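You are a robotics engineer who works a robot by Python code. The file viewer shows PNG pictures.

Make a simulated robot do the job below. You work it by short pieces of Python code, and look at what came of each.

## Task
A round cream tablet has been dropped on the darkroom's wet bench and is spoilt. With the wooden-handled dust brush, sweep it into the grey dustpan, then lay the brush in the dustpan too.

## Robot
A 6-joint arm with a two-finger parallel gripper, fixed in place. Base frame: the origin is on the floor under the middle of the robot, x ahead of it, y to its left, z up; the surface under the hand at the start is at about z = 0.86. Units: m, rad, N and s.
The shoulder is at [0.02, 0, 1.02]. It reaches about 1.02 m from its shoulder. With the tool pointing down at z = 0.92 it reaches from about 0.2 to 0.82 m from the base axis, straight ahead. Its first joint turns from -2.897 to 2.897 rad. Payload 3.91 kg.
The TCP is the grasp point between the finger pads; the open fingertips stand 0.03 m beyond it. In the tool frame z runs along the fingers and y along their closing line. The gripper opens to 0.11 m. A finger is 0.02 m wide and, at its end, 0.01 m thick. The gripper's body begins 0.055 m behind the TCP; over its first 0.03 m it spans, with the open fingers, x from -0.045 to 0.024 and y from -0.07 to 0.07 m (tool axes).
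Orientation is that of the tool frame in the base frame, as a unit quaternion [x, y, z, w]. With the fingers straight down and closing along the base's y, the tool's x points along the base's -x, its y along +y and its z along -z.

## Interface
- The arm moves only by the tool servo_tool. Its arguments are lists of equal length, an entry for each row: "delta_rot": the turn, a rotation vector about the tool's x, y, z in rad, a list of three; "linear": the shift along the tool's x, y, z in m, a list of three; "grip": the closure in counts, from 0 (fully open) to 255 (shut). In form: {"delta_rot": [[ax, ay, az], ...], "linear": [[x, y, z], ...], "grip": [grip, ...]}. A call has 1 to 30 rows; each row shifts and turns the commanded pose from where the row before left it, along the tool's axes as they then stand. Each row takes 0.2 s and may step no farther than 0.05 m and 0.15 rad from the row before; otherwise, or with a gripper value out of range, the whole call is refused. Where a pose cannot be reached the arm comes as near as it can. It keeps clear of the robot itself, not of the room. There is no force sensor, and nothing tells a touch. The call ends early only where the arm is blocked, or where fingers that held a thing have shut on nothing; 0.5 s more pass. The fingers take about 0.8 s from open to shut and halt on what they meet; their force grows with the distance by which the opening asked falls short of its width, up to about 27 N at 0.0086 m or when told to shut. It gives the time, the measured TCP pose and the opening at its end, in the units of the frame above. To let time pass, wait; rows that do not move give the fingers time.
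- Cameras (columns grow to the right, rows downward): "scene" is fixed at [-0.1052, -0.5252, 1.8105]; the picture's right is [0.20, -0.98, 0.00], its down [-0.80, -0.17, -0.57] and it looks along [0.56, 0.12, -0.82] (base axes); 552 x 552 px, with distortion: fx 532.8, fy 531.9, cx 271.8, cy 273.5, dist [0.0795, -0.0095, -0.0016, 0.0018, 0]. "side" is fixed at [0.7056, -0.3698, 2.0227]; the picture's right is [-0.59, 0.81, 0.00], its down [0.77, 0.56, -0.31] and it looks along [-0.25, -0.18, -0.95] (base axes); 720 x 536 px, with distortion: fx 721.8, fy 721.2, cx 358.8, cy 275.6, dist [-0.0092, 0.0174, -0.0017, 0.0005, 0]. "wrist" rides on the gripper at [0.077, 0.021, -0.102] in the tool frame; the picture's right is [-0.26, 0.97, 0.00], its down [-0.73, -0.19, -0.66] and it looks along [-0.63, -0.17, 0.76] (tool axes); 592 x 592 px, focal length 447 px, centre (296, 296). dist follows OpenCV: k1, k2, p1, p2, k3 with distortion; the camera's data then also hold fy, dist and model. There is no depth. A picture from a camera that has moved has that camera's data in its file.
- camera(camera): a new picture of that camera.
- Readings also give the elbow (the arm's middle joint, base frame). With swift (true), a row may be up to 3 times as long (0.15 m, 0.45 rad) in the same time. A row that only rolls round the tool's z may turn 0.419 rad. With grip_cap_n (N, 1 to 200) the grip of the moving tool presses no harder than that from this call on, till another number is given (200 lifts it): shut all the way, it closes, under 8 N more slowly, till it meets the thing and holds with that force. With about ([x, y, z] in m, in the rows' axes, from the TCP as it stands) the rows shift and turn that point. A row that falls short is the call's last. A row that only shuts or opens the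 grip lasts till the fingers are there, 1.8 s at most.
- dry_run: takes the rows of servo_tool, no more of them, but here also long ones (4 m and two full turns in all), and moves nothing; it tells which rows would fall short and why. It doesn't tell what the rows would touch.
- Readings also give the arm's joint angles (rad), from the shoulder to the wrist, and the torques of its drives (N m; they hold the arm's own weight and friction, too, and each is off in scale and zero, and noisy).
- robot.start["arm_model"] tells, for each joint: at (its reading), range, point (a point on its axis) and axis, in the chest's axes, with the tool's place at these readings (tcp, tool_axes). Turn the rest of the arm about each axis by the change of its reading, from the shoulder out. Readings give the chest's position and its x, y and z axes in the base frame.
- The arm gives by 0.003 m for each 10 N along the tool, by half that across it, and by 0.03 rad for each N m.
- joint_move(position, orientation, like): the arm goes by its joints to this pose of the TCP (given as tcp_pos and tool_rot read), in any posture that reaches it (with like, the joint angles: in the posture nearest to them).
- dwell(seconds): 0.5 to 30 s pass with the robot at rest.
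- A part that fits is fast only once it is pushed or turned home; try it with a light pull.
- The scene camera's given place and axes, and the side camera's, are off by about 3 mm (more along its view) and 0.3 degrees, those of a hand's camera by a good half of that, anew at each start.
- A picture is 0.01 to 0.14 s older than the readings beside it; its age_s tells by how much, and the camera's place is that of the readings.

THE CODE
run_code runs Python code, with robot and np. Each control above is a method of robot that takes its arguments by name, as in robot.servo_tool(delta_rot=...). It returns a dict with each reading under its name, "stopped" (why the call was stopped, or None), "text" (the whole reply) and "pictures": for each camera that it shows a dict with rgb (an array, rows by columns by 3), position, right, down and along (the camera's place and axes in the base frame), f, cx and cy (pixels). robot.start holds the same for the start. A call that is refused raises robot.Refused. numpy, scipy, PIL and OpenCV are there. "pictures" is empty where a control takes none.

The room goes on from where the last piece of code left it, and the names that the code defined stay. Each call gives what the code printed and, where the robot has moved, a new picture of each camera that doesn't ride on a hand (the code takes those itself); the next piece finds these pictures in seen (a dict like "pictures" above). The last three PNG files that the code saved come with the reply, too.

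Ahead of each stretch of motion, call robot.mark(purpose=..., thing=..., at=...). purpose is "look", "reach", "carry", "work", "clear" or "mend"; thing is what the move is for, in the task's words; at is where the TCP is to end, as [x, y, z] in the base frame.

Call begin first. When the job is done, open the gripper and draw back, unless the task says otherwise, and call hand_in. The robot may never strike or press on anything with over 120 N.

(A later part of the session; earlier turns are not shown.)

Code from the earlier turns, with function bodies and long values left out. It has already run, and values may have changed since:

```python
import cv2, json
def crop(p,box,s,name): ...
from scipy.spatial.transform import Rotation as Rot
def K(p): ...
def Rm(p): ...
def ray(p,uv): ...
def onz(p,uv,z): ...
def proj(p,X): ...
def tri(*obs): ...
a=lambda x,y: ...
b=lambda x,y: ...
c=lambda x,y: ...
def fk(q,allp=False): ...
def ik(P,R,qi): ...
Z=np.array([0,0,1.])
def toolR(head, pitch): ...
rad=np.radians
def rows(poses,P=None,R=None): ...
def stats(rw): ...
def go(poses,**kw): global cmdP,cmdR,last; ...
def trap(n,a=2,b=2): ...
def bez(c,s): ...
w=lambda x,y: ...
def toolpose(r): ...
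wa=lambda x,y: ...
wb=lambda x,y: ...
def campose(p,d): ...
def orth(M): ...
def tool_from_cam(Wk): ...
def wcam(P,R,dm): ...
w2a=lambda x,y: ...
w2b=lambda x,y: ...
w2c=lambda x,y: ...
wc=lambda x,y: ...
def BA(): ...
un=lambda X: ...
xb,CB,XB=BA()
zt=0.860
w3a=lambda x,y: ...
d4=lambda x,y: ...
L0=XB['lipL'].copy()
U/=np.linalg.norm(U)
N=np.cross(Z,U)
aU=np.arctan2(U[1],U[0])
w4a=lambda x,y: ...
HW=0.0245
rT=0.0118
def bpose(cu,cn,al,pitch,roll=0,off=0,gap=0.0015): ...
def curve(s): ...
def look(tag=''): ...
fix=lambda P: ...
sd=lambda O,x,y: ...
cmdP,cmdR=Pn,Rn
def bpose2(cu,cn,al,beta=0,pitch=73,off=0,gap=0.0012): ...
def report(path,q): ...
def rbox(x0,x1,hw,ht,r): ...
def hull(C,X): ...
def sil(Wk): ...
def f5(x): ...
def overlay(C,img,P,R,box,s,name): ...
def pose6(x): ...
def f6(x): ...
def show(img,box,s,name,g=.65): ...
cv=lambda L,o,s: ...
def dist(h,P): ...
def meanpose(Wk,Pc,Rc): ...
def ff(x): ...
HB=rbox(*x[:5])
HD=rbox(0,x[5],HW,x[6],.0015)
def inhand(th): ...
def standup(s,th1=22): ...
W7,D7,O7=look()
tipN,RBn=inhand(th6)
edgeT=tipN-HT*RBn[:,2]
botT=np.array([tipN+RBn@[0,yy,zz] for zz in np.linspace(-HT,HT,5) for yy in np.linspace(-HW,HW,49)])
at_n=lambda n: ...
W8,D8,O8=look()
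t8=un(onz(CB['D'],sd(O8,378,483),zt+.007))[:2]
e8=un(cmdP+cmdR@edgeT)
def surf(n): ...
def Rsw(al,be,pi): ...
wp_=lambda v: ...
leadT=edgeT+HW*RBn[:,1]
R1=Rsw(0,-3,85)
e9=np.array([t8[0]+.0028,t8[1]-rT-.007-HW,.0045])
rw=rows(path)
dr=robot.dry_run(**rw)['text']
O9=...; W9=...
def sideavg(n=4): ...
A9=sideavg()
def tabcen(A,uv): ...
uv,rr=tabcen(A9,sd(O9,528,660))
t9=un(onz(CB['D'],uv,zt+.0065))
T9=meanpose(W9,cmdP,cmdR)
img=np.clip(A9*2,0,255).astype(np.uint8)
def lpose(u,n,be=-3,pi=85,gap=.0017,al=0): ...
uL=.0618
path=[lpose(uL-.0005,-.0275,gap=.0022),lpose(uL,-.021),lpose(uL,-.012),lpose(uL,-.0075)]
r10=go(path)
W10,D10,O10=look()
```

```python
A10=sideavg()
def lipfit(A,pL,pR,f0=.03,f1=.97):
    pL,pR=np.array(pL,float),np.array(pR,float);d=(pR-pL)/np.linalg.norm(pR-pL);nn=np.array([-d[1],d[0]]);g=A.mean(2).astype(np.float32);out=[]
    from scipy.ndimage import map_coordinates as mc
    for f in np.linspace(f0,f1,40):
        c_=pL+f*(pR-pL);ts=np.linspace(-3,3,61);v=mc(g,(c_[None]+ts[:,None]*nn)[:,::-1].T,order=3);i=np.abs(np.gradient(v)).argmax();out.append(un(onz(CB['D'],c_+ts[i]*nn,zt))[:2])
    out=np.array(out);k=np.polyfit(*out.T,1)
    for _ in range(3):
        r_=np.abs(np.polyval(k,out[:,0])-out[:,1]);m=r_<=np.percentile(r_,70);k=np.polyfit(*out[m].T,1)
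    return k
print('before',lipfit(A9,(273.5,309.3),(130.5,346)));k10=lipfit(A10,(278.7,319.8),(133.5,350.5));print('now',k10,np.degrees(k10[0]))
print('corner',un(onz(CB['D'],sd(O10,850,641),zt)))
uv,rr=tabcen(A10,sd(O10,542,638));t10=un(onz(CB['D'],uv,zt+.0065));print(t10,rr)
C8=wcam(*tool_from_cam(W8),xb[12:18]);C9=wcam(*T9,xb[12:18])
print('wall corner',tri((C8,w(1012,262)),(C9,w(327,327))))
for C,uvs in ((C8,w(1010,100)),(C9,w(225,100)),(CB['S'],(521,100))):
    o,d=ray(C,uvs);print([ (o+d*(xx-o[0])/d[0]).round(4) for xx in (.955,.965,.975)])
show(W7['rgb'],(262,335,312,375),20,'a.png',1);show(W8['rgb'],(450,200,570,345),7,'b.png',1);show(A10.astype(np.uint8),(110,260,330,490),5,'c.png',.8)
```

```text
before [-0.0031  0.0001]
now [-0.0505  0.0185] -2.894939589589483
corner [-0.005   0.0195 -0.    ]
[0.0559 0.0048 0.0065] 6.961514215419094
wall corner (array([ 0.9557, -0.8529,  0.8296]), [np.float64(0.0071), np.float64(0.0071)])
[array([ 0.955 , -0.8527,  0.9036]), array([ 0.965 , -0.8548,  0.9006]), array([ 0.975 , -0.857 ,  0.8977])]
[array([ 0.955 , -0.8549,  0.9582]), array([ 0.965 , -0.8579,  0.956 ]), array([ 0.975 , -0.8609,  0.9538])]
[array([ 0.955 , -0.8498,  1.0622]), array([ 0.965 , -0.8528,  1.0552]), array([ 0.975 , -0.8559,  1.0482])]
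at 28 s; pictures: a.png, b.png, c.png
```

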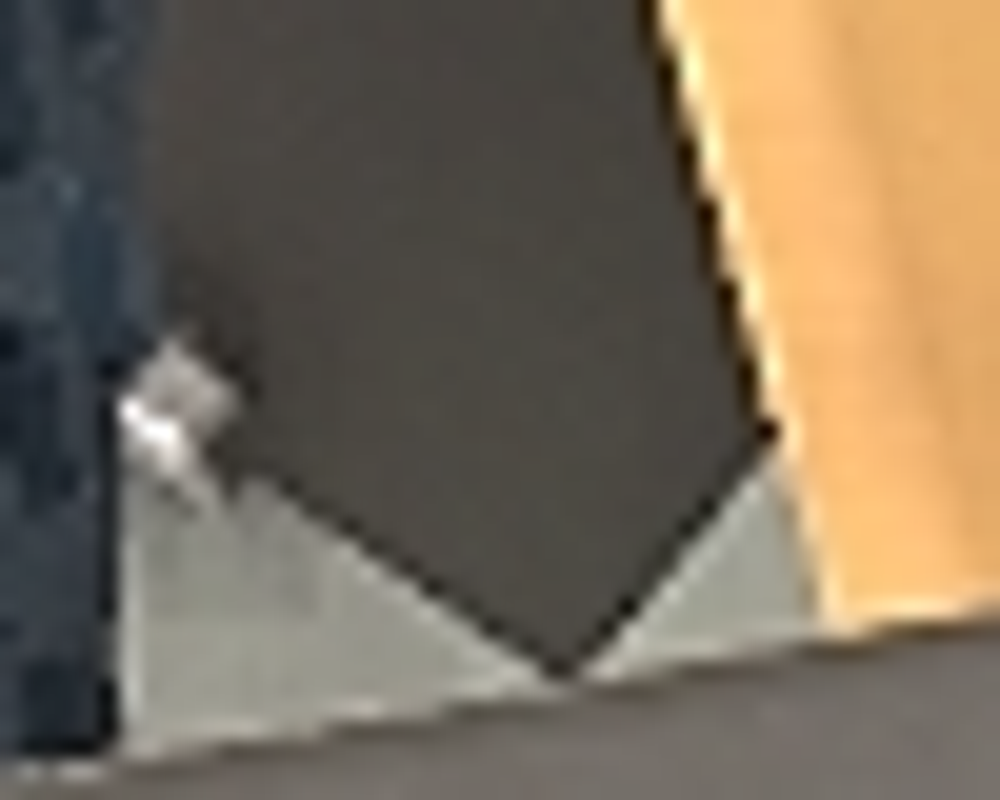

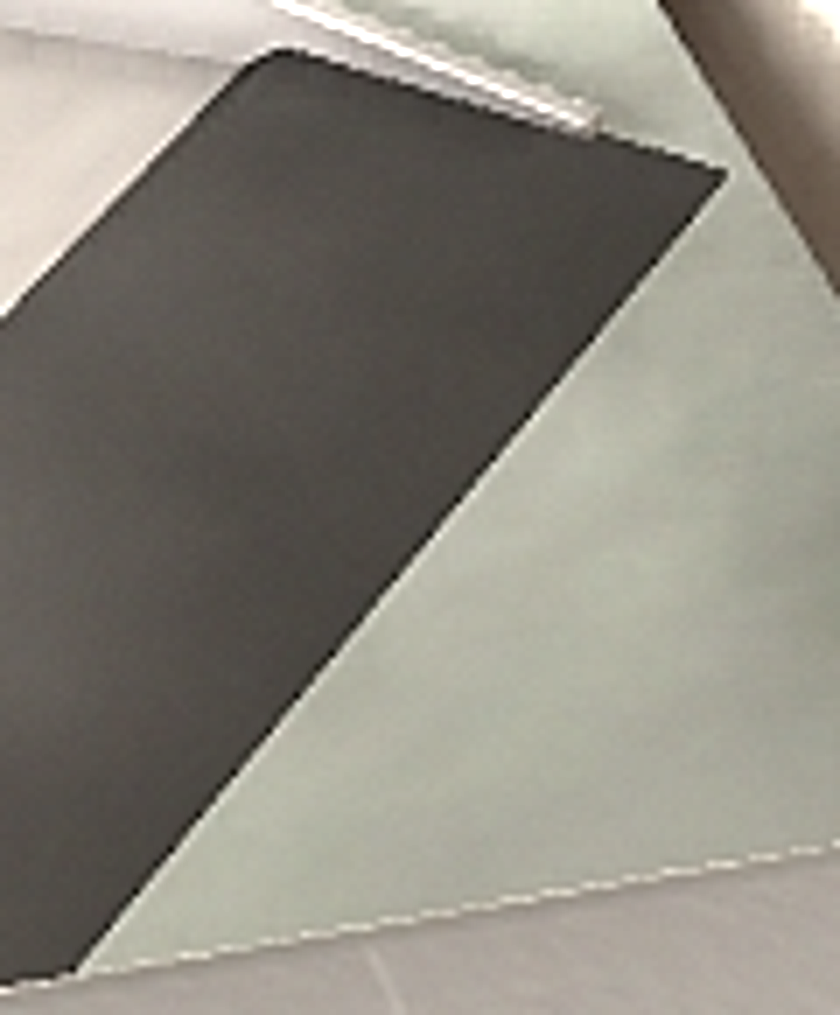

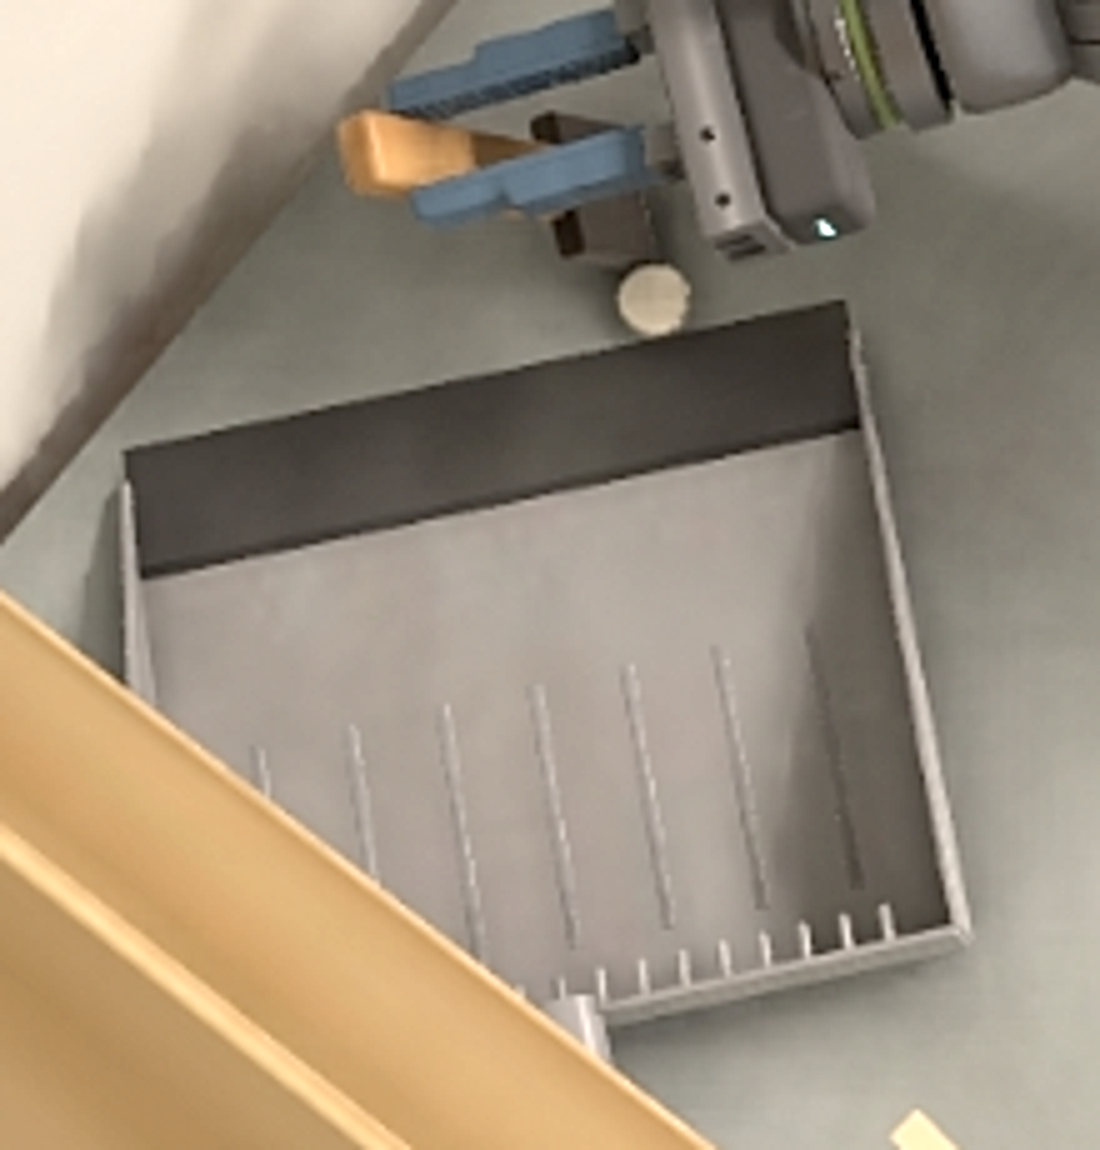

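```python
L00,U0,N0,aU0=L0.copy(),U.copy(),N.copy(),aU
tabW=wp_(t10)
L0=wp_([-0.005,0.0188,0]);aU=aU0+np.arctan(k10[0]+.002);U=np.array([np.cos(aU),np.sin(aU),0]);N=np.cross(Z,U)
t10n=un(tabW);ld=un(cmdP+cmdR@leadT);print('tablet',t10n,'lead',ld)
uL=ld[0]-.0017
nS,nE=ld[1]-.062,ld[1]+.040
back=[lpose(ld[0]+(uL-ld[0])*s,ld[1]+(nS-ld[1])*s,-3+2.5*s,85+5*s,gap=.002+.003*np.sin(np.pi*s)) for s in trap(6,2,2)]
hit=lpose(uL,nE,-.5,90,gap=.0014)
for p,r,g in back+[hit]:
    B=p+(tipN+np.r_[HB,HD]@RBn.T)@r.T;Fg=p+np.array([[xx,yy,zz] for xx in (-.01,.01) for yy in (-.03,.03) for zz in (.03,)]+[[0,.07,-.055],[0,.07,-.12]])@r.T
    print(un(p+r@leadT),'ymin brush',B[:,1].min().round(3),'hand',Fg[:,1].min().round(3))
qa,_=ik(*back[-1][:2],np.array(r10['joint angles']));qb,_=ik(*hit[:2],qa);qm,_=ik((back[-1][0]+hit[0])/2,hit[1],qa);print(qa,qb)
for tau in (.04,.08):
    dt=.002;y1=qa.copy();y2=qa.copy();tr=[]
    for t in np.arange(0,1,dt):
        tg=np.array([np.interp(t,[0,.1,.2],[qa[i],qm[i],qb[i]]) for i in range(7)]);y1+=(tg-y1)*dt/tau;y2+=(y1-y2)*dt/tau;p,R=fk(y2);tr.append(un(p+R@leadT))
    tr=np.array(tr);i=np.argmax(tr[:,1]>ld[1]);print(tau,'at impact',tr[i],'v',(tr[i+1,1]-tr[i,1])/dt,'min z',tr[:,2].min())
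rw=rows(back+[hit]);print(robot.dry_run(**rw)['text'])
```

```text
tablet [ 0.0615 -0.011   0.0065] lead [ 0.068  -0.023   0.0017]
[ 0.0679 -0.0282  0.0028] ymin brush -0.786 hand -0.791
[ 0.0676 -0.0385  0.0041] ymin brush -0.793 hand -0.798
[ 0.0671 -0.054   0.005 ] ymin brush -0.804 hand -0.808
[ 0.0667 -0.0695  0.0041] ymin brush -0.814 hand -0.819
[ 0.0664 -0.0799  0.0028] ymin brush -0.821 hand -0.826
[ 0.0663 -0.085   0.002 ] ymin brush -0.824 hand -0.83
[0.0663 0.017  0.0048] ymin brush -0.748 hand -0.753
[1.0822 1.2604 0.     0.763  2.4375 0.5679 0.6128] [0.9468 1.1861 0.     0.9133 2.7238 0.5686 0.3493]
0.04 at impact [ 0.0675 -0.0226  0.0041] v 0.49123513632711585 min z 0.001999999076169212
0.08 at impact [ 0.0681 -0.0226  0.0043] v 0.31700030522181266 min z 0.001999999076169212
every row is in reach
at 28 s; pictures: scene, side
```

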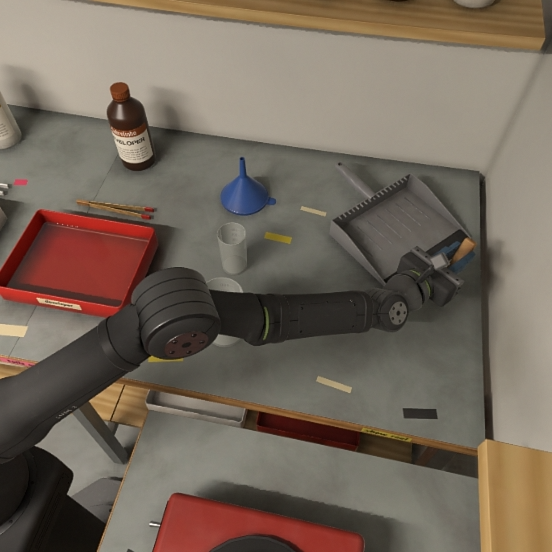

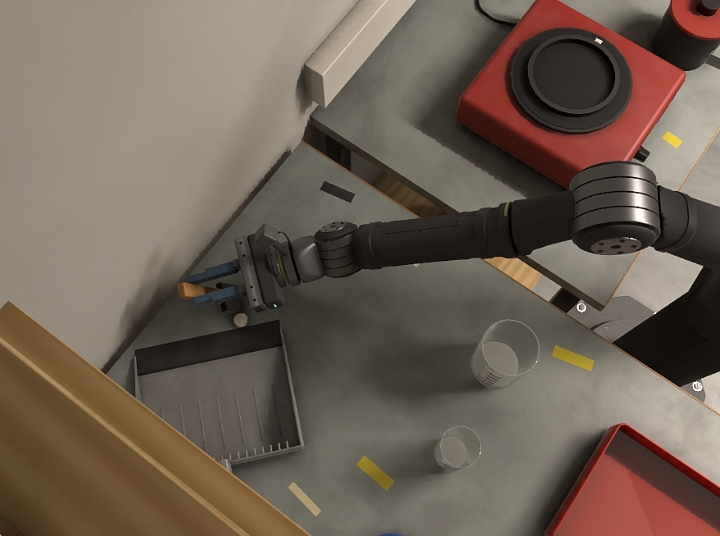

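```python
uL=ld[0]-.0031
nS,nE=ld[1]-.062,0.011
back=[lpose(ld[0]+(uL-ld[0])*s,ld[1]+(nS-ld[1])*s,-3+2.5*s,85+5*s,gap=.0017+.003*np.sin(np.pi*s)) for s in trap(6,2,2)]
hit=lpose(uL,nE,-.5,90,gap=.0009);print(un(hit[0]+hit[1]@leadT))
robot.mark(purpose='work',thing='cream tablet, swept briskly over the lip of the grey dustpan',at=hit[0].tolist())
r11=go(back+[back[-1],back[-1],hit],swift=True);W11,D11,O11=look()
```

```text
[0.0649 0.011  0.0032]
time: 30.1
tcp_pos: [0.5856, -0.7104, 0.9796]
tool_rot: [0.662, -0.248, 0.66, 0.254]
finger_gap: 0.0228
joint angles: [0.948, 1.183, 0.0, 0.92, 2.723, 0.572, 0.347]
joint torques: [0.62, -29.16, 0.25, -7.48, 0.18, 0.57, 0.19]
elbow: [0.2382, -0.3072, 1.2066]
joints allow a turn about the tool's z of: [2.618, -3.316]
chest position: [-0.0002, 0.0002, 1.0205]
chest axes: [[1.0, -0.0002, 0.0], [0.0002, 1.0, -0.0001], [0.0, 0.0001, 1.0]]
err [0.0035 0.0041 0.0035] [-0.0004 -0.0001  0.0006]
side crop origin 178 259
edge cmd [ 0.0649 -0.0135  0.0034] meas [ 0.0657 -0.0092  0.0042] fk [ 0.0647 -0.0082  0.005 ]
at 30 s; pictures: scene, side, a.png, b.png
```

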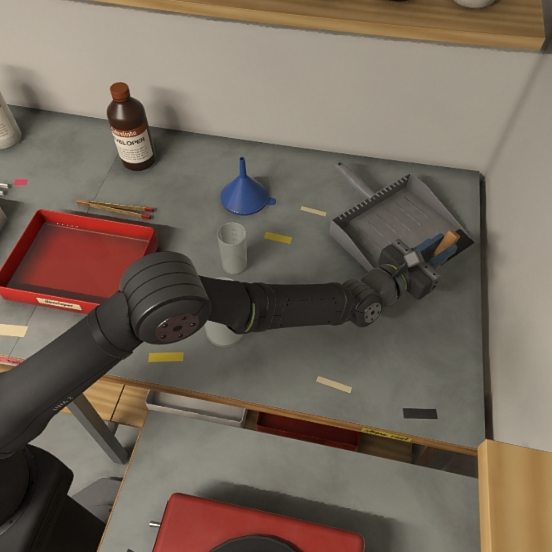

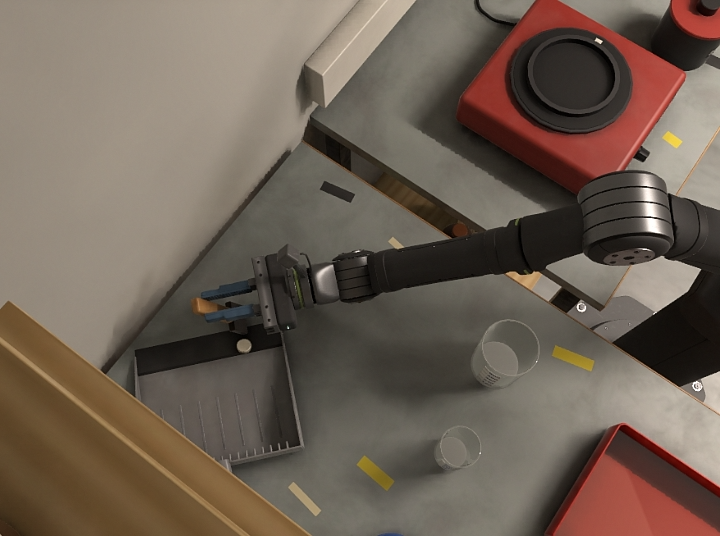

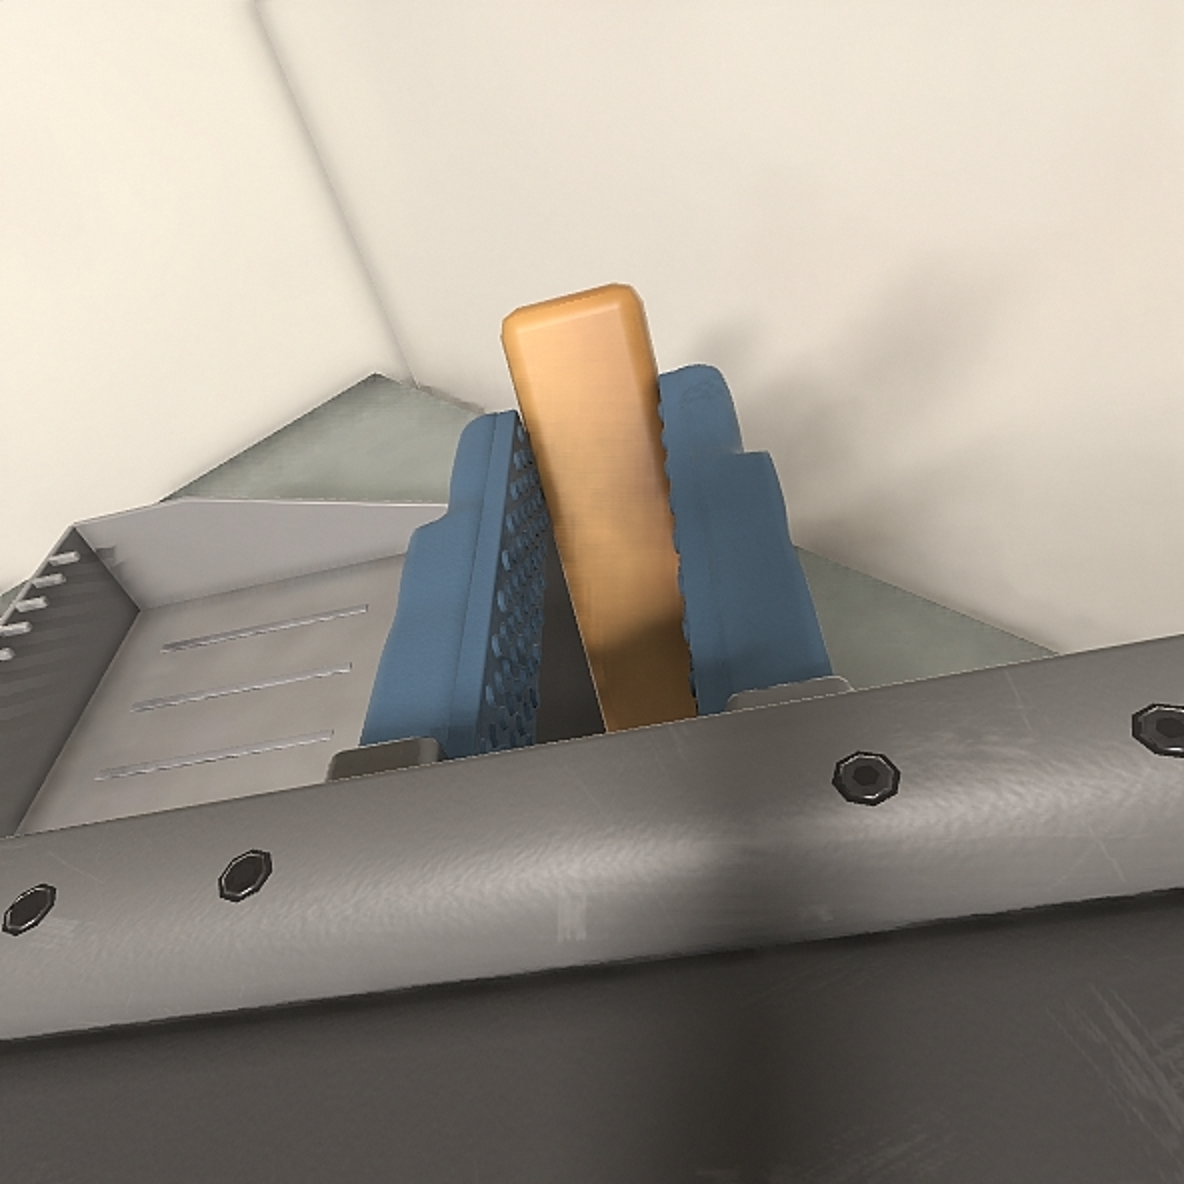

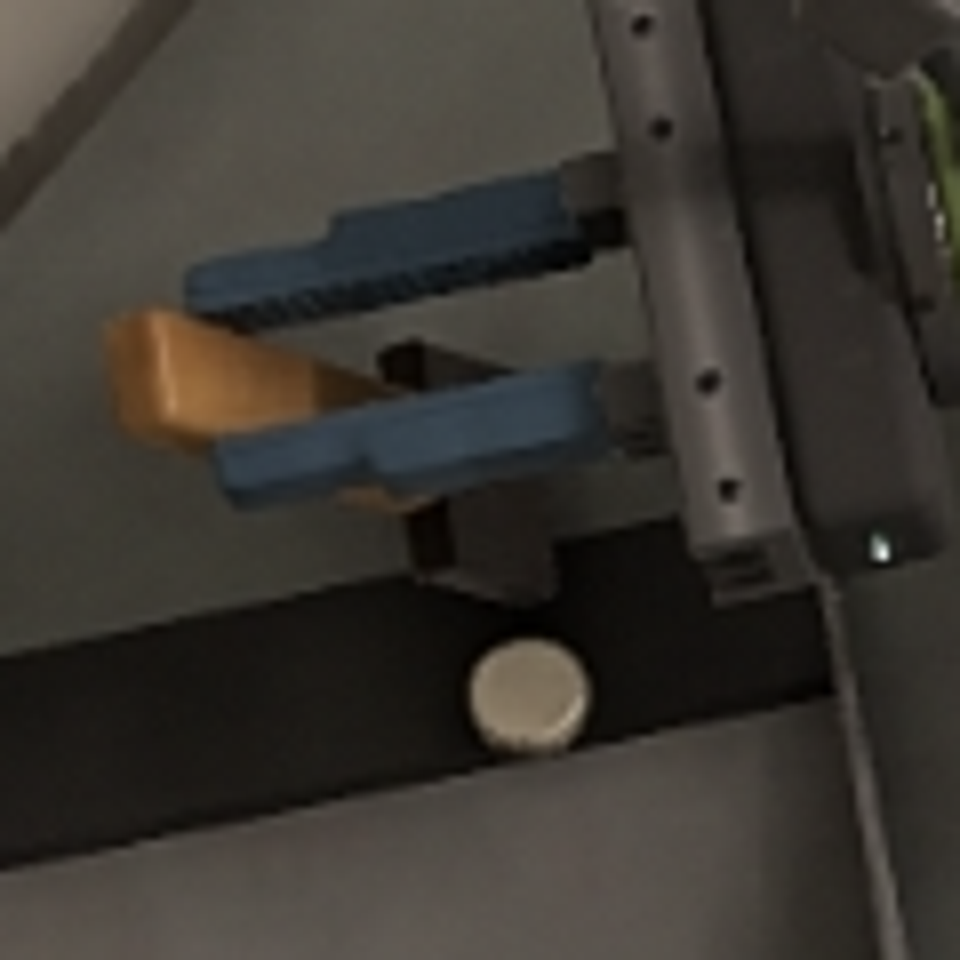

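```python
rc=robot.camera(camera='wrist');print(rc['text'])
A11=sideavg();print('lip',lipfit(A11,(278.7,319.8),(133.5,350.5),.38,.97))
uv,rr=tabcen(A11,sd(O11,530,695));t11=un(onz(CB['D'],uv,zt+.006+.005));print('tablet',t11,rr)
T11=tool_from_cam(rc['pictures']['wrist']);print('lead meas',un(T11[0]+T11[1]@leadT),'cmd',un(cmdP+cmdR@leadT))
print('corner seen',un(onz(CB['D'],sd(O11,508,606),zt+.004)),un(onz(CB['D'],sd(O11,560,592),zt+.008)))
overlay(CB['D'],np.clip(A11*2,0,255).astype(np.uint8),cmdP+cmdR@tipN,cmdR@RBn,(182,285,272,360),12,'a.png')
q11=np.array(r11['joint angles'])
for al,be,pi in [(0,-10,90),(5,-10,90),(8,-10,90),(10,-10,90),(5,-10,80),(8,-10,80),(5,-15,85)]:
    p,R,_=lpose(.064,.07,be,pi,al=al);print(al,be,pi,ik(p,R,q11))
```

```text
taken
lip [ 0.0006 -0.0001]
tablet [0.0629 0.0343 0.011 ] 7.164666268508804
lead meas [0.0657 0.0153 0.004 ] cmd [0.0649 0.011  0.0032]
corner seen [0.0649 0.013  0.004 ] [0.0536 0.0134 0.008 ]
0 -10 90 (array([0.855 , 1.1512, 0.    , 0.9756, 2.8623, 0.5689, 0.062 ]), np.float64(0.006718990527810526))
5 -10 90 (array([0.8696, 1.1567, 0.    , 0.959 , 2.7091, 0.5724, 0.1929]), np.float64(4.480406630807798e-11))
8 -10 90 (array([0.8833, 1.1626, 0.    , 0.9411, 2.5842, 0.5801, 0.3005]), np.float64(1.2817765704997804e-13))
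10 -10 90 (array([0.8921, 1.1673, 0.    , 0.9274, 2.5029, 0.5885, 0.3709]), np.float64(1.681497862429407e-11))
5 -10 80 (array([0.8547, 1.1584, 0.    , 0.8607, 2.5216, 0.3138, 0.3852]), np.float64(4.056953448173556e-09))
8 -10 80 (array([0.8665, 1.1648, 0.    , 0.8431, 2.3267, 0.3358, 0.561 ]), np.float64(6.145645120226833e-13))
5 -15 85 (array([0.8456, 1.149 , 0.    , 0.9227, 2.6978, 0.4295, 0.1263]), np.float64(9.449193115089638e-09))
at 30 s; pictures: a.png
```

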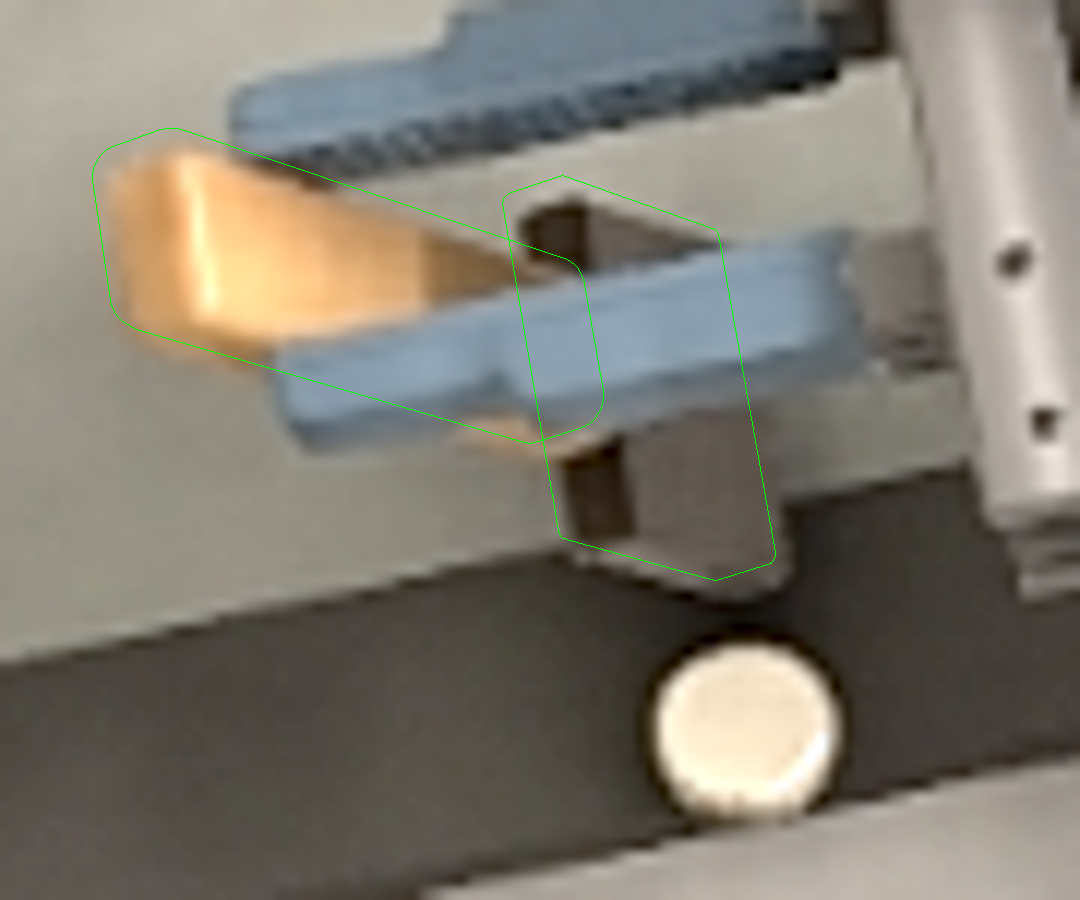

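```python
bodyT=np.array([[xx,yy,zz] for xx in (-.047,) for yy in np.linspace(-.072,.072,9) for zz in np.linspace(-.055,-.125,8)])
def wallh(n): return np.interp(n,[.013,.17,.215],[.005,.05,.05])
def rep2(path,q):
    for p,r,g in path:
        q,e=ik(p,r,q);B=np.array([un(x_) for x_ in p+bodyT@r.T]);m=np.abs(B[:,0])<.012
        print(un(p+r@leadT),q,round(e,4),'body over wall',(B[m,2]-wallh(B[m,1])).min().round(3) if m.any() else None)
uL=.0666
path=[lpose(uL,.0135,-1.5,89.5,gap=.003),lpose(uL,.020,-4,89,gap=.0024,al=.5),lpose(uL,.028,-9,88,gap=.002,al=1.5),lpose(uL-.0002,.037,-15,87,gap=.0017,al=3),
      lpose(uL-.0006,.046,-20,86,gap=.0014,al=5),lpose(uL-.001,.052,-21,86,gap=.0014,al=6)]
rep2(path,q11);dr=robot.dry_run(**rows(path))['text'];print(dr)
if 'every row' in dr:
    r12=go(path);W12,D12,O12=look()
```

```text
[0.0666 0.0135 0.0058] [0.9484 1.185  0.     0.9065 2.7104 0.5537 0.345 ] 0.0 body over wall 0.051
[0.0666 0.02   0.0064] [0.9343 1.1779 0.     0.9118 2.7141 0.541  0.2987] 0.0 body over wall 0.048
[0.0666 0.028  0.0075] [0.9121 1.1673 0.     0.9157 2.7118 0.5125 0.215 ] 0.0 body over wall 0.042
[0.0664 0.037  0.0089] [0.8864 1.1569 0.     0.9187 2.7039 0.4787 0.119 ] 0.0 body over wall 0.034
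[0.066 0.046 0.008] [0.8645 1.1527 0.     0.9155 2.6718 0.4428 0.0619] 0.0 body over wall 0.026
[0.0656 0.052  0.0054] [0.8571 1.1542 0.     0.917  2.6525 0.4418 0.061 ] 0.0 body over wall 0.021
every row is in reach
time: 31.7
tcp_pos: [0.6447, -0.6588, 0.9801]
tool_rot: [0.735, -0.105, 0.586, 0.325]
finger_gap: 0.0228
joint angles: [0.859, 1.15, 0.0, 0.925, 2.644, 0.449, 0.068]
joint torques: [0.49, -28.65, 0.16, -7.61, 0.11, 0.68, 0.33]
elbow: [0.2637, -0.2776, 1.2192]
joints allow a turn about the tool's z of: [2.967, -2.967]
chest position: [-0.0002, 0.0001, 1.0205]
chest axes: [[1.0, 0.0, 0.0], [0.0, 1.0, 0.0], [0.0, 0.0, 1.0]]
err [-0.001   0.0007  0.002 ] [ 0.0014 -0.0014  0.0052]
side crop origin 180 283
edge cmd [0.0682 0.0293 0.0141] meas [0.0673 0.0296 0.0167] fk [0.0666 0.0291 0.0146]
at 32 s; pictures: scene, side, a.png, b.png
```

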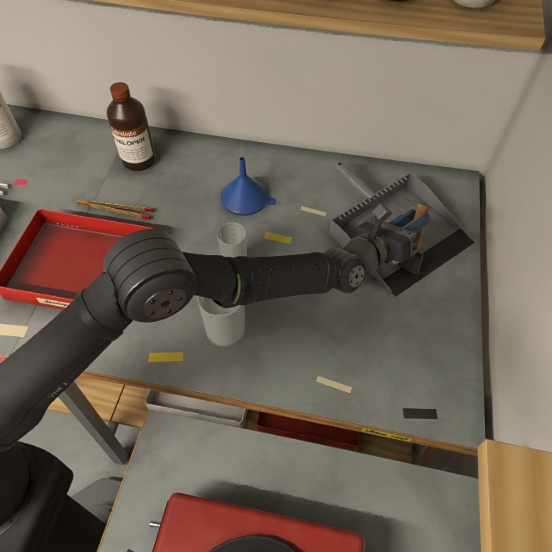

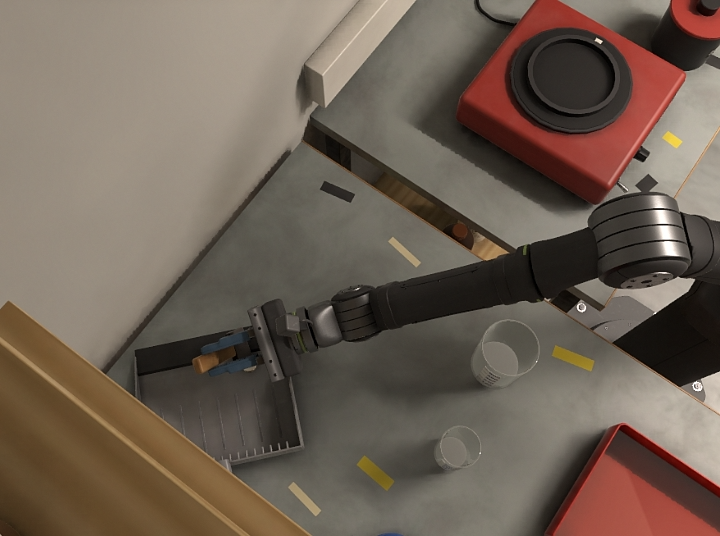

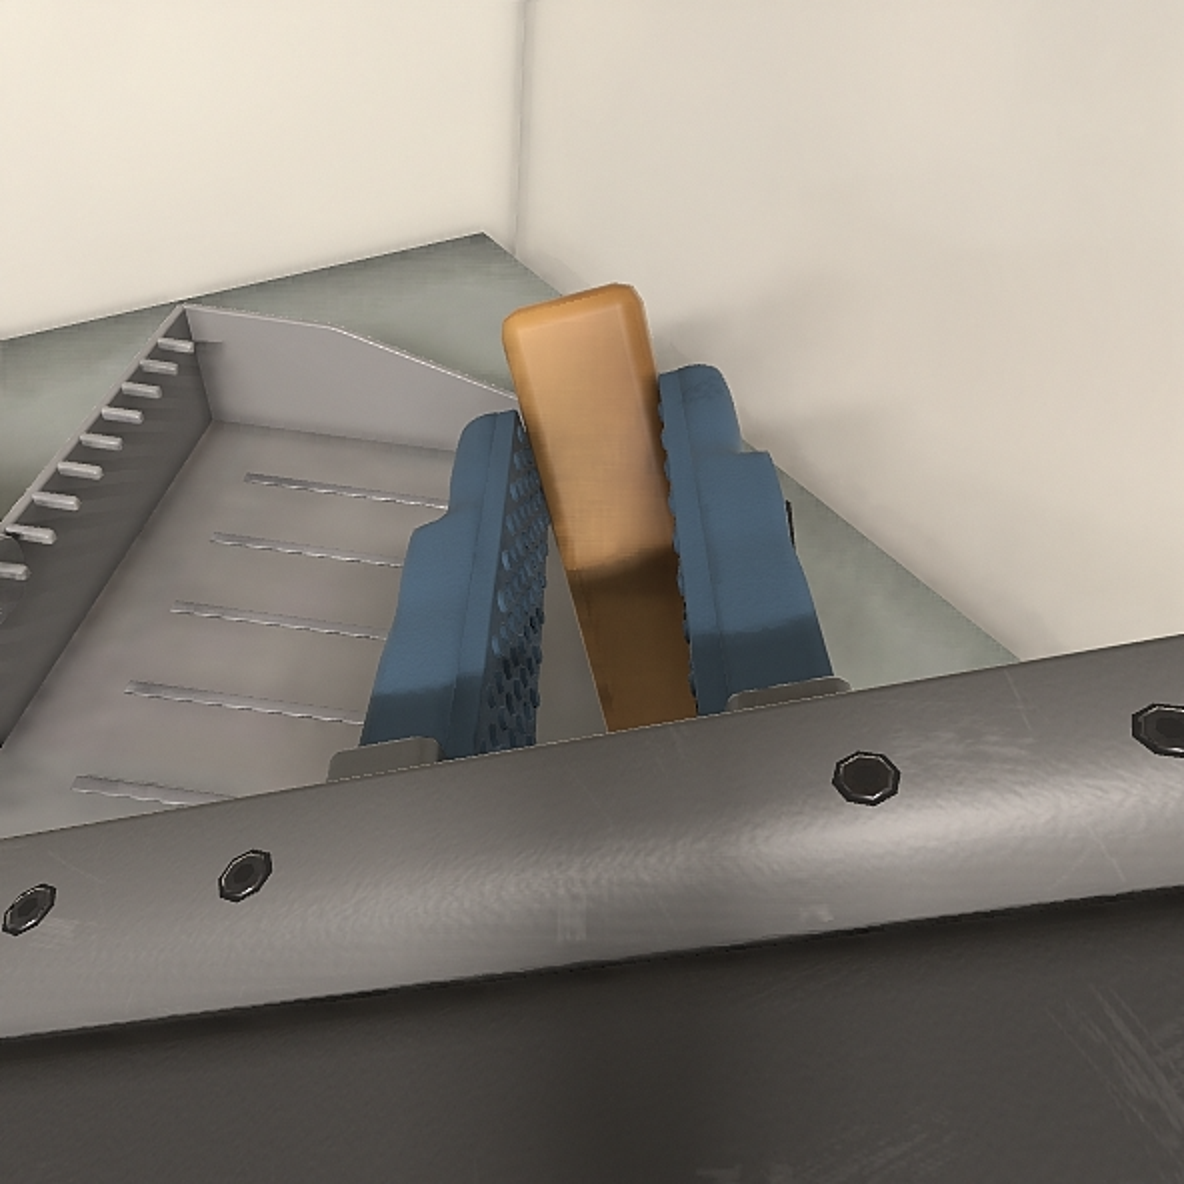

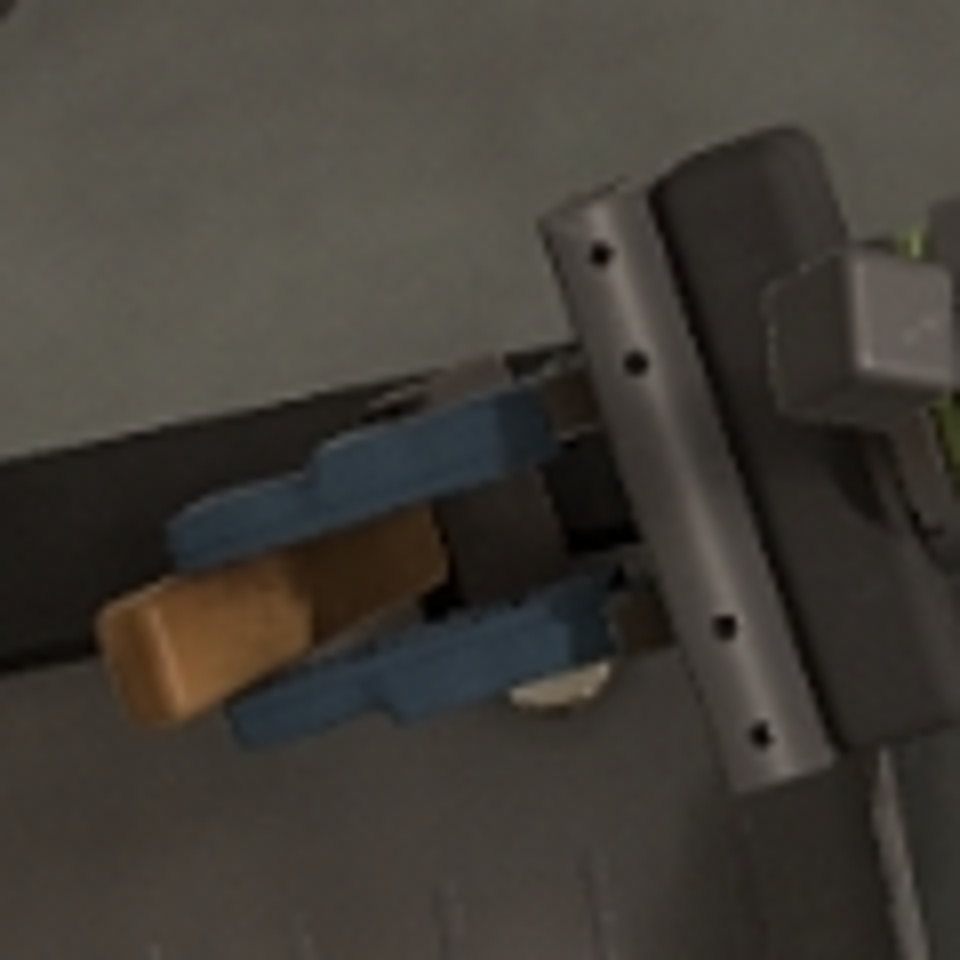

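```python
t12=un(onz(CB['D'],sd(O12,555,653),zt+.009));print('tablet',t12,'shoulder',un(np.array([.02,0,1.02])))
A12=sideavg(2);print('lip',lipfit(A12,(278.7,319.8),(133.5,350.5),.38,.97))
BK=[(tri((CB['S'],(220.5,296)),(CB['D'],(510,347)))[0],.047),(tri((CB['S'],(232,233.5)),(CB['D'],(460,446)))[0],.034)];print(BK)
rim=np.concatenate([[c_+r_*np.array([np.cos(a_),np.sin(a_),0]) for a_ in np.linspace(0,6.28,40)] for c_,r_ in BK])
def segd(a_,b_):
    t=np.clip((rim-a_)@(b_-a_)/((b_-a_)@(b_-a_)),0,1);return np.linalg.norm(rim-a_-t[:,None]*(b_-a_),axis=1).min()
def armclear(q):
    ps=fk(q,True)[2];return min(segd(ps[1],ps[3])-.07,segd(ps[3],ps[4])-.045,segd(ps[4],ps[5])-.042)
BR=tipN+np.r_[HB,HD]@RBn.T
fingT=np.array([[xx,sy*yy,zz] for xx in (-.01,.01) for sy in (-1,1) for yy,zz in ((.031,.03),(.039,0),(.039,-.05))])
for al,pi in [(12,36),(12,38),(12,40),(12,42)]:
    R=Rsw(al,0,pi);P=wp_([.023,.128,.0035])-R@edgeT;q,e=ik(P,R,[.75,1.4,0,.2,.3,.8,2.5]);ps=fk(q,True)[2]
    P2_=P.copy();P2_[2]=zt+.040;q2,e2=ik(P2_,R,q)
    print(al,pi,q,round(e,4),np.linalg.norm(ps[5]-ps[1]).round(4),un(P),'clear',armclear(q).round(3),armclear(q2).round(3))
```

```text
tablet [0.0601 0.066  0.009 ] shoulder [-0.8234  0.1482  0.16  ]
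lip [-0.0009  0.0002]
[(array([ 0.3895, -0.327 ,  0.9839]), 0.047), (array([ 0.5488, -0.3073,  0.9686]), 0.034)]
12 36 [0.7574 1.4694 0.     0.0349 0.1642 1.0198 2.8607] 0.0053 0.8187 [0.1159 0.1477 0.0645] clear 0.042 0.027
12 38 [0.7598 1.4496 0.     0.0743 0.1797 0.9764 2.8475] 0.0 0.8171 [0.1138 0.1473 0.0678] clear 0.048 0.035
12 40 [0.7622 1.3862 0.     0.206  0.2045 0.8765 2.8204] 0.0 0.8094 [0.1115 0.1468 0.071 ] clear 0.065 0.048
12 42 [0.7646 1.3414 0.     0.3003 0.2316 0.7957 2.7925] 0.0 0.8017 [0.1092 0.1463 0.0741] clear 0.077 0.058
at 32 s; pictures: none, as the robot has not moved
```

```python
ft=[lpose(.0650,.058,-17.5,86,gap=.0016,al=6.5),lpose(.0643,.0645,-14,85.5,gap=.0018,al=7)]
ea=un(ft[-1][0]+ft[-1][1]@edgeT);eb=np.array([.023,.130,.0075])
lay=[]
for s in trap(14,2,3):
    R=Rsw(7+5*s+16*np.sin(np.pi*s**.8),-14*(1-s)**1.5,85.5-46*s);e=bez([ea,ea+[0,.005,.035],eb+[.003,0,.045],eb],s);lay.append((wp_(e)-R@edgeT,R,255))
q=np.array(r12['joint angles'])
for p,r,g in ft+lay:
    q,e=ik(p,r,q);B=np.array([un(x_) for x_ in p+bodyT@r.T]);print(un(p+r@edgeT),q,round(e,4),'bodyz',B[:,2].min().round(3),'brushz',((p+botT@r.T)[:,2].min()-zt).round(4),'arm',armclear(q).round(3))
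rw=rows(ft+lay);print(stats(rw));print(robot.dry_run(**rw)['text'])
```

```text
[0.0678 0.0348 0.0124] [0.8623 1.1546 0.     0.9156 2.6125 0.4512 0.1567] 0.0 bodyz 0.058 brushz 0.0051 arm 0.067
[0.0673 0.0409 0.0112] [0.866  1.155  0.     0.9102 2.5692 0.4498 0.2563] 0.0 bodyz 0.062 brushz 0.0053 arm 0.068
[0.0672 0.0415 0.0142] [0.8776 1.1544 0.     0.8835 2.3732 0.4331 0.4449] 0.0 bodyz 0.068 brushz 0.0086 arm 0.077
[0.0664 0.0439 0.0196] [0.8899 1.1556 0.     0.8342 2.059  0.421  0.7558] 0.0 bodyz 0.077 brushz 0.0146 arm 0.09
[0.064  0.0498 0.0267] [0.8965 1.1615 0.     0.7648 1.6792 0.4431 1.1378] 0.0 bodyz 0.09 brushz 0.0225 arm 0.103
[0.0603 0.0581 0.0323] [0.8934 1.1688 0.     0.7046 1.4052 0.4844 1.419 ] 0.0 bodyz 0.1 brushz 0.0288 arm 0.111
[0.0556 0.068  0.0363] [0.883  1.1752 0.     0.6554 1.2019 0.5243 1.6328] 0.0 bodyz 0.107 brushz 0.0335 arm 0.115
[0.0504 0.0789 0.0387] [0.8674 1.1809 0.     0.6158 1.0359 0.556  1.813 ] 0.0 bodyz 0.112 brushz 0.0364 arm 0.118
[0.0449 0.0901 0.0393] [0.8486 1.1876 0.     0.5816 0.8855 0.5812 1.9816] 0.0 bodyz 0.115 brushz 0.0375 arm 0.119
[0.0393 0.1011 0.0381] [0.8281 1.1979 0.     0.5472 0.7399 0.6056 2.1498] 0.0 bodyz 0.116 brushz 0.0368 arm 0.118
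[0.0341 0.1112 0.035 ] [0.8078 1.215  0.     0.5059 0.5971 0.6369 2.3195] 0.0 bodyz 0.114 brushz 0.034 arm 0.115
[0.0296 0.1198 0.0298] [0.7892 1.2425 0.     0.451  0.4617 0.6825 2.4853] 0.0 bodyz 0.11 brushz 0.0292 arm 0.109
[0.026  0.1261 0.0225] [0.7739 1.2848 0.     0.3738 0.3409 0.7485 2.6387] 0.0 bodyz 0.103 brushz 0.0223 arm 0.098
[0.0241 0.129  0.0157] [0.7652 1.3305 0.     0.2925 0.2629 0.8155 2.7412] 0.0 bodyz 0.096 brushz 0.0156 arm 0.084
[0.0232 0.1299 0.0104] [0.7609 1.3713 0.     0.2196 0.2168 0.8719 2.803 ] 0.0 bodyz 0.09 brushz 0.0103 arm 0.071
[0.023  0.13   0.0075] [0.7591 1.3967 0.     0.1739 0.1952 0.9054 2.832 ] 0.0 bodyz 0.087 brushz 0.0075 arm 0.063
(16, np.float64(0.0132), np.float64(0.1068))
every row is in reach
at 32 s; pictures: scene, side
```

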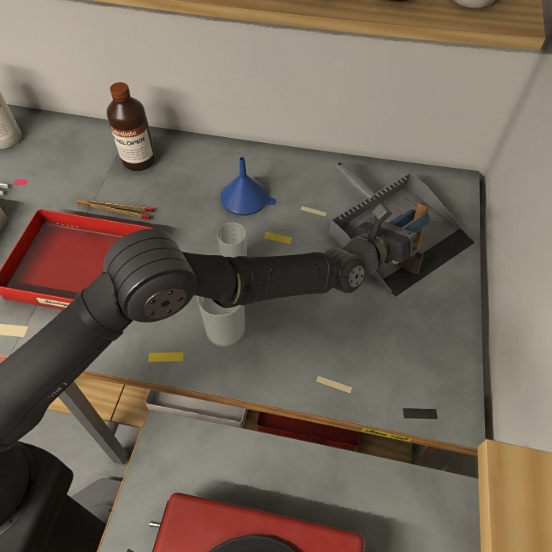

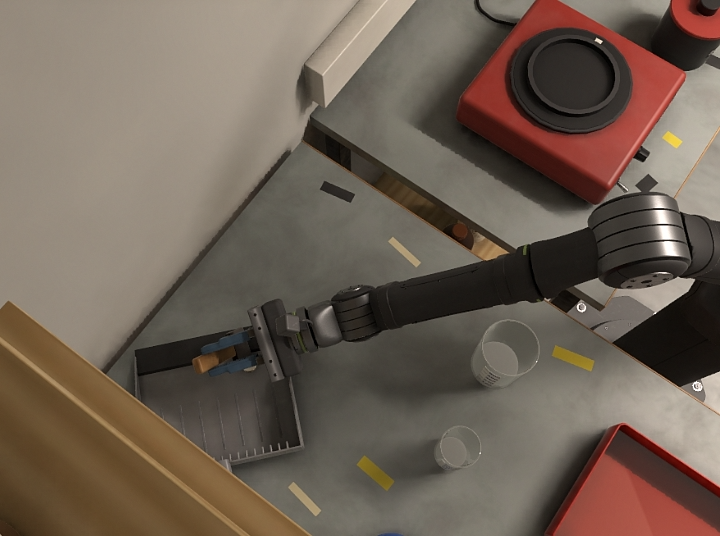

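```python
lay=[]
for s in trap(16,3,3):
    R=Rsw(7+5*s+17*np.sin(np.pi*s**.85),-14*(1-s)**1.5,85.5-46*s);e=bez([ea,ea+[0,.003,.038],eb+[.003,0,.042],eb],s);lay.append((wp_(e)-R@edgeT,R,255))
robot.mark(purpose='work',thing='cream tablet, swept well into the grey dustpan',at=ft[-1][0].tolist())
r13=go(ft)
Pend=lay[-1][0].copy();Pend[2]=zt+.040
if r13['stopped'] is None and 'every row' in robot.dry_run(**rows(lay))['text']:
    robot.mark(purpose='carry',thing='dust brush, laid in the grey dustpan',at=Pend.tolist())
    r14=go(lay);W14,D14,O14=look()
    show(robot.camera(camera='scene')['pictures']['scene']['rgb'],(310,140,490,320),6,'c.png',.8)
```

```text
time: 32.5
tcp_pos: [0.6459, -0.6587, 0.9794]
tool_rot: [0.731, -0.139, 0.605, 0.283]
finger_gap: 0.0228
joint angles: [0.864, 1.15, 0.0, 0.916, 2.569, 0.449, 0.25]
joint torques: [0.54, -28.52, 0.16, -7.13, 0.1, 0.6, 0.28]
elbow: [0.2628, -0.28, 1.2194]
joints allow a turn about the tool's z of: [2.793, -3.142]
chest position: [-0.0003, 0.0001, 1.0205]
chest axes: [[1.0, 0.0, 0.0001], [0.0, 1.0, 0.0], [-0.0001, 0.0, 1.0]]
err [0.0008 0.0016 0.0001] [-0.0034  0.005   0.002 ]
time: 36.0
tcp_pos: [0.719, -0.6197, 0.9339]
tool_rot: [0.91, -0.239, 0.327, 0.087]
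finger_gap: 0.0228
joint angles: [0.757, 1.396, 0.0, 0.175, 0.194, 0.906, 2.827]
joint torques: [0.76, -34.97, 0.2, -9.68, 0.23, -0.88, 0.13]
elbow: [0.314, -0.28, 1.1233]
joints allow a turn about the tool's z of: [0.175, -5.76]
chest position: [-0.0002, 0.0001, 1.0205]
chest axes: [[1.0, 0.0, 0.0], [0.0, 1.0, 0.0], [0.0, 0.0, 1.0]]
err [-0.0008  0.0011 -0.0003] [-0.0023  0.0001  0.0026]
side crop origin 219 338
edge cmd [0.023  0.13   0.0075] meas [0.0245 0.1301 0.0087] fk [0.0228 0.131  0.0075]
at 36 s; pictures: scene, side, a.png, b.png, c.png
```

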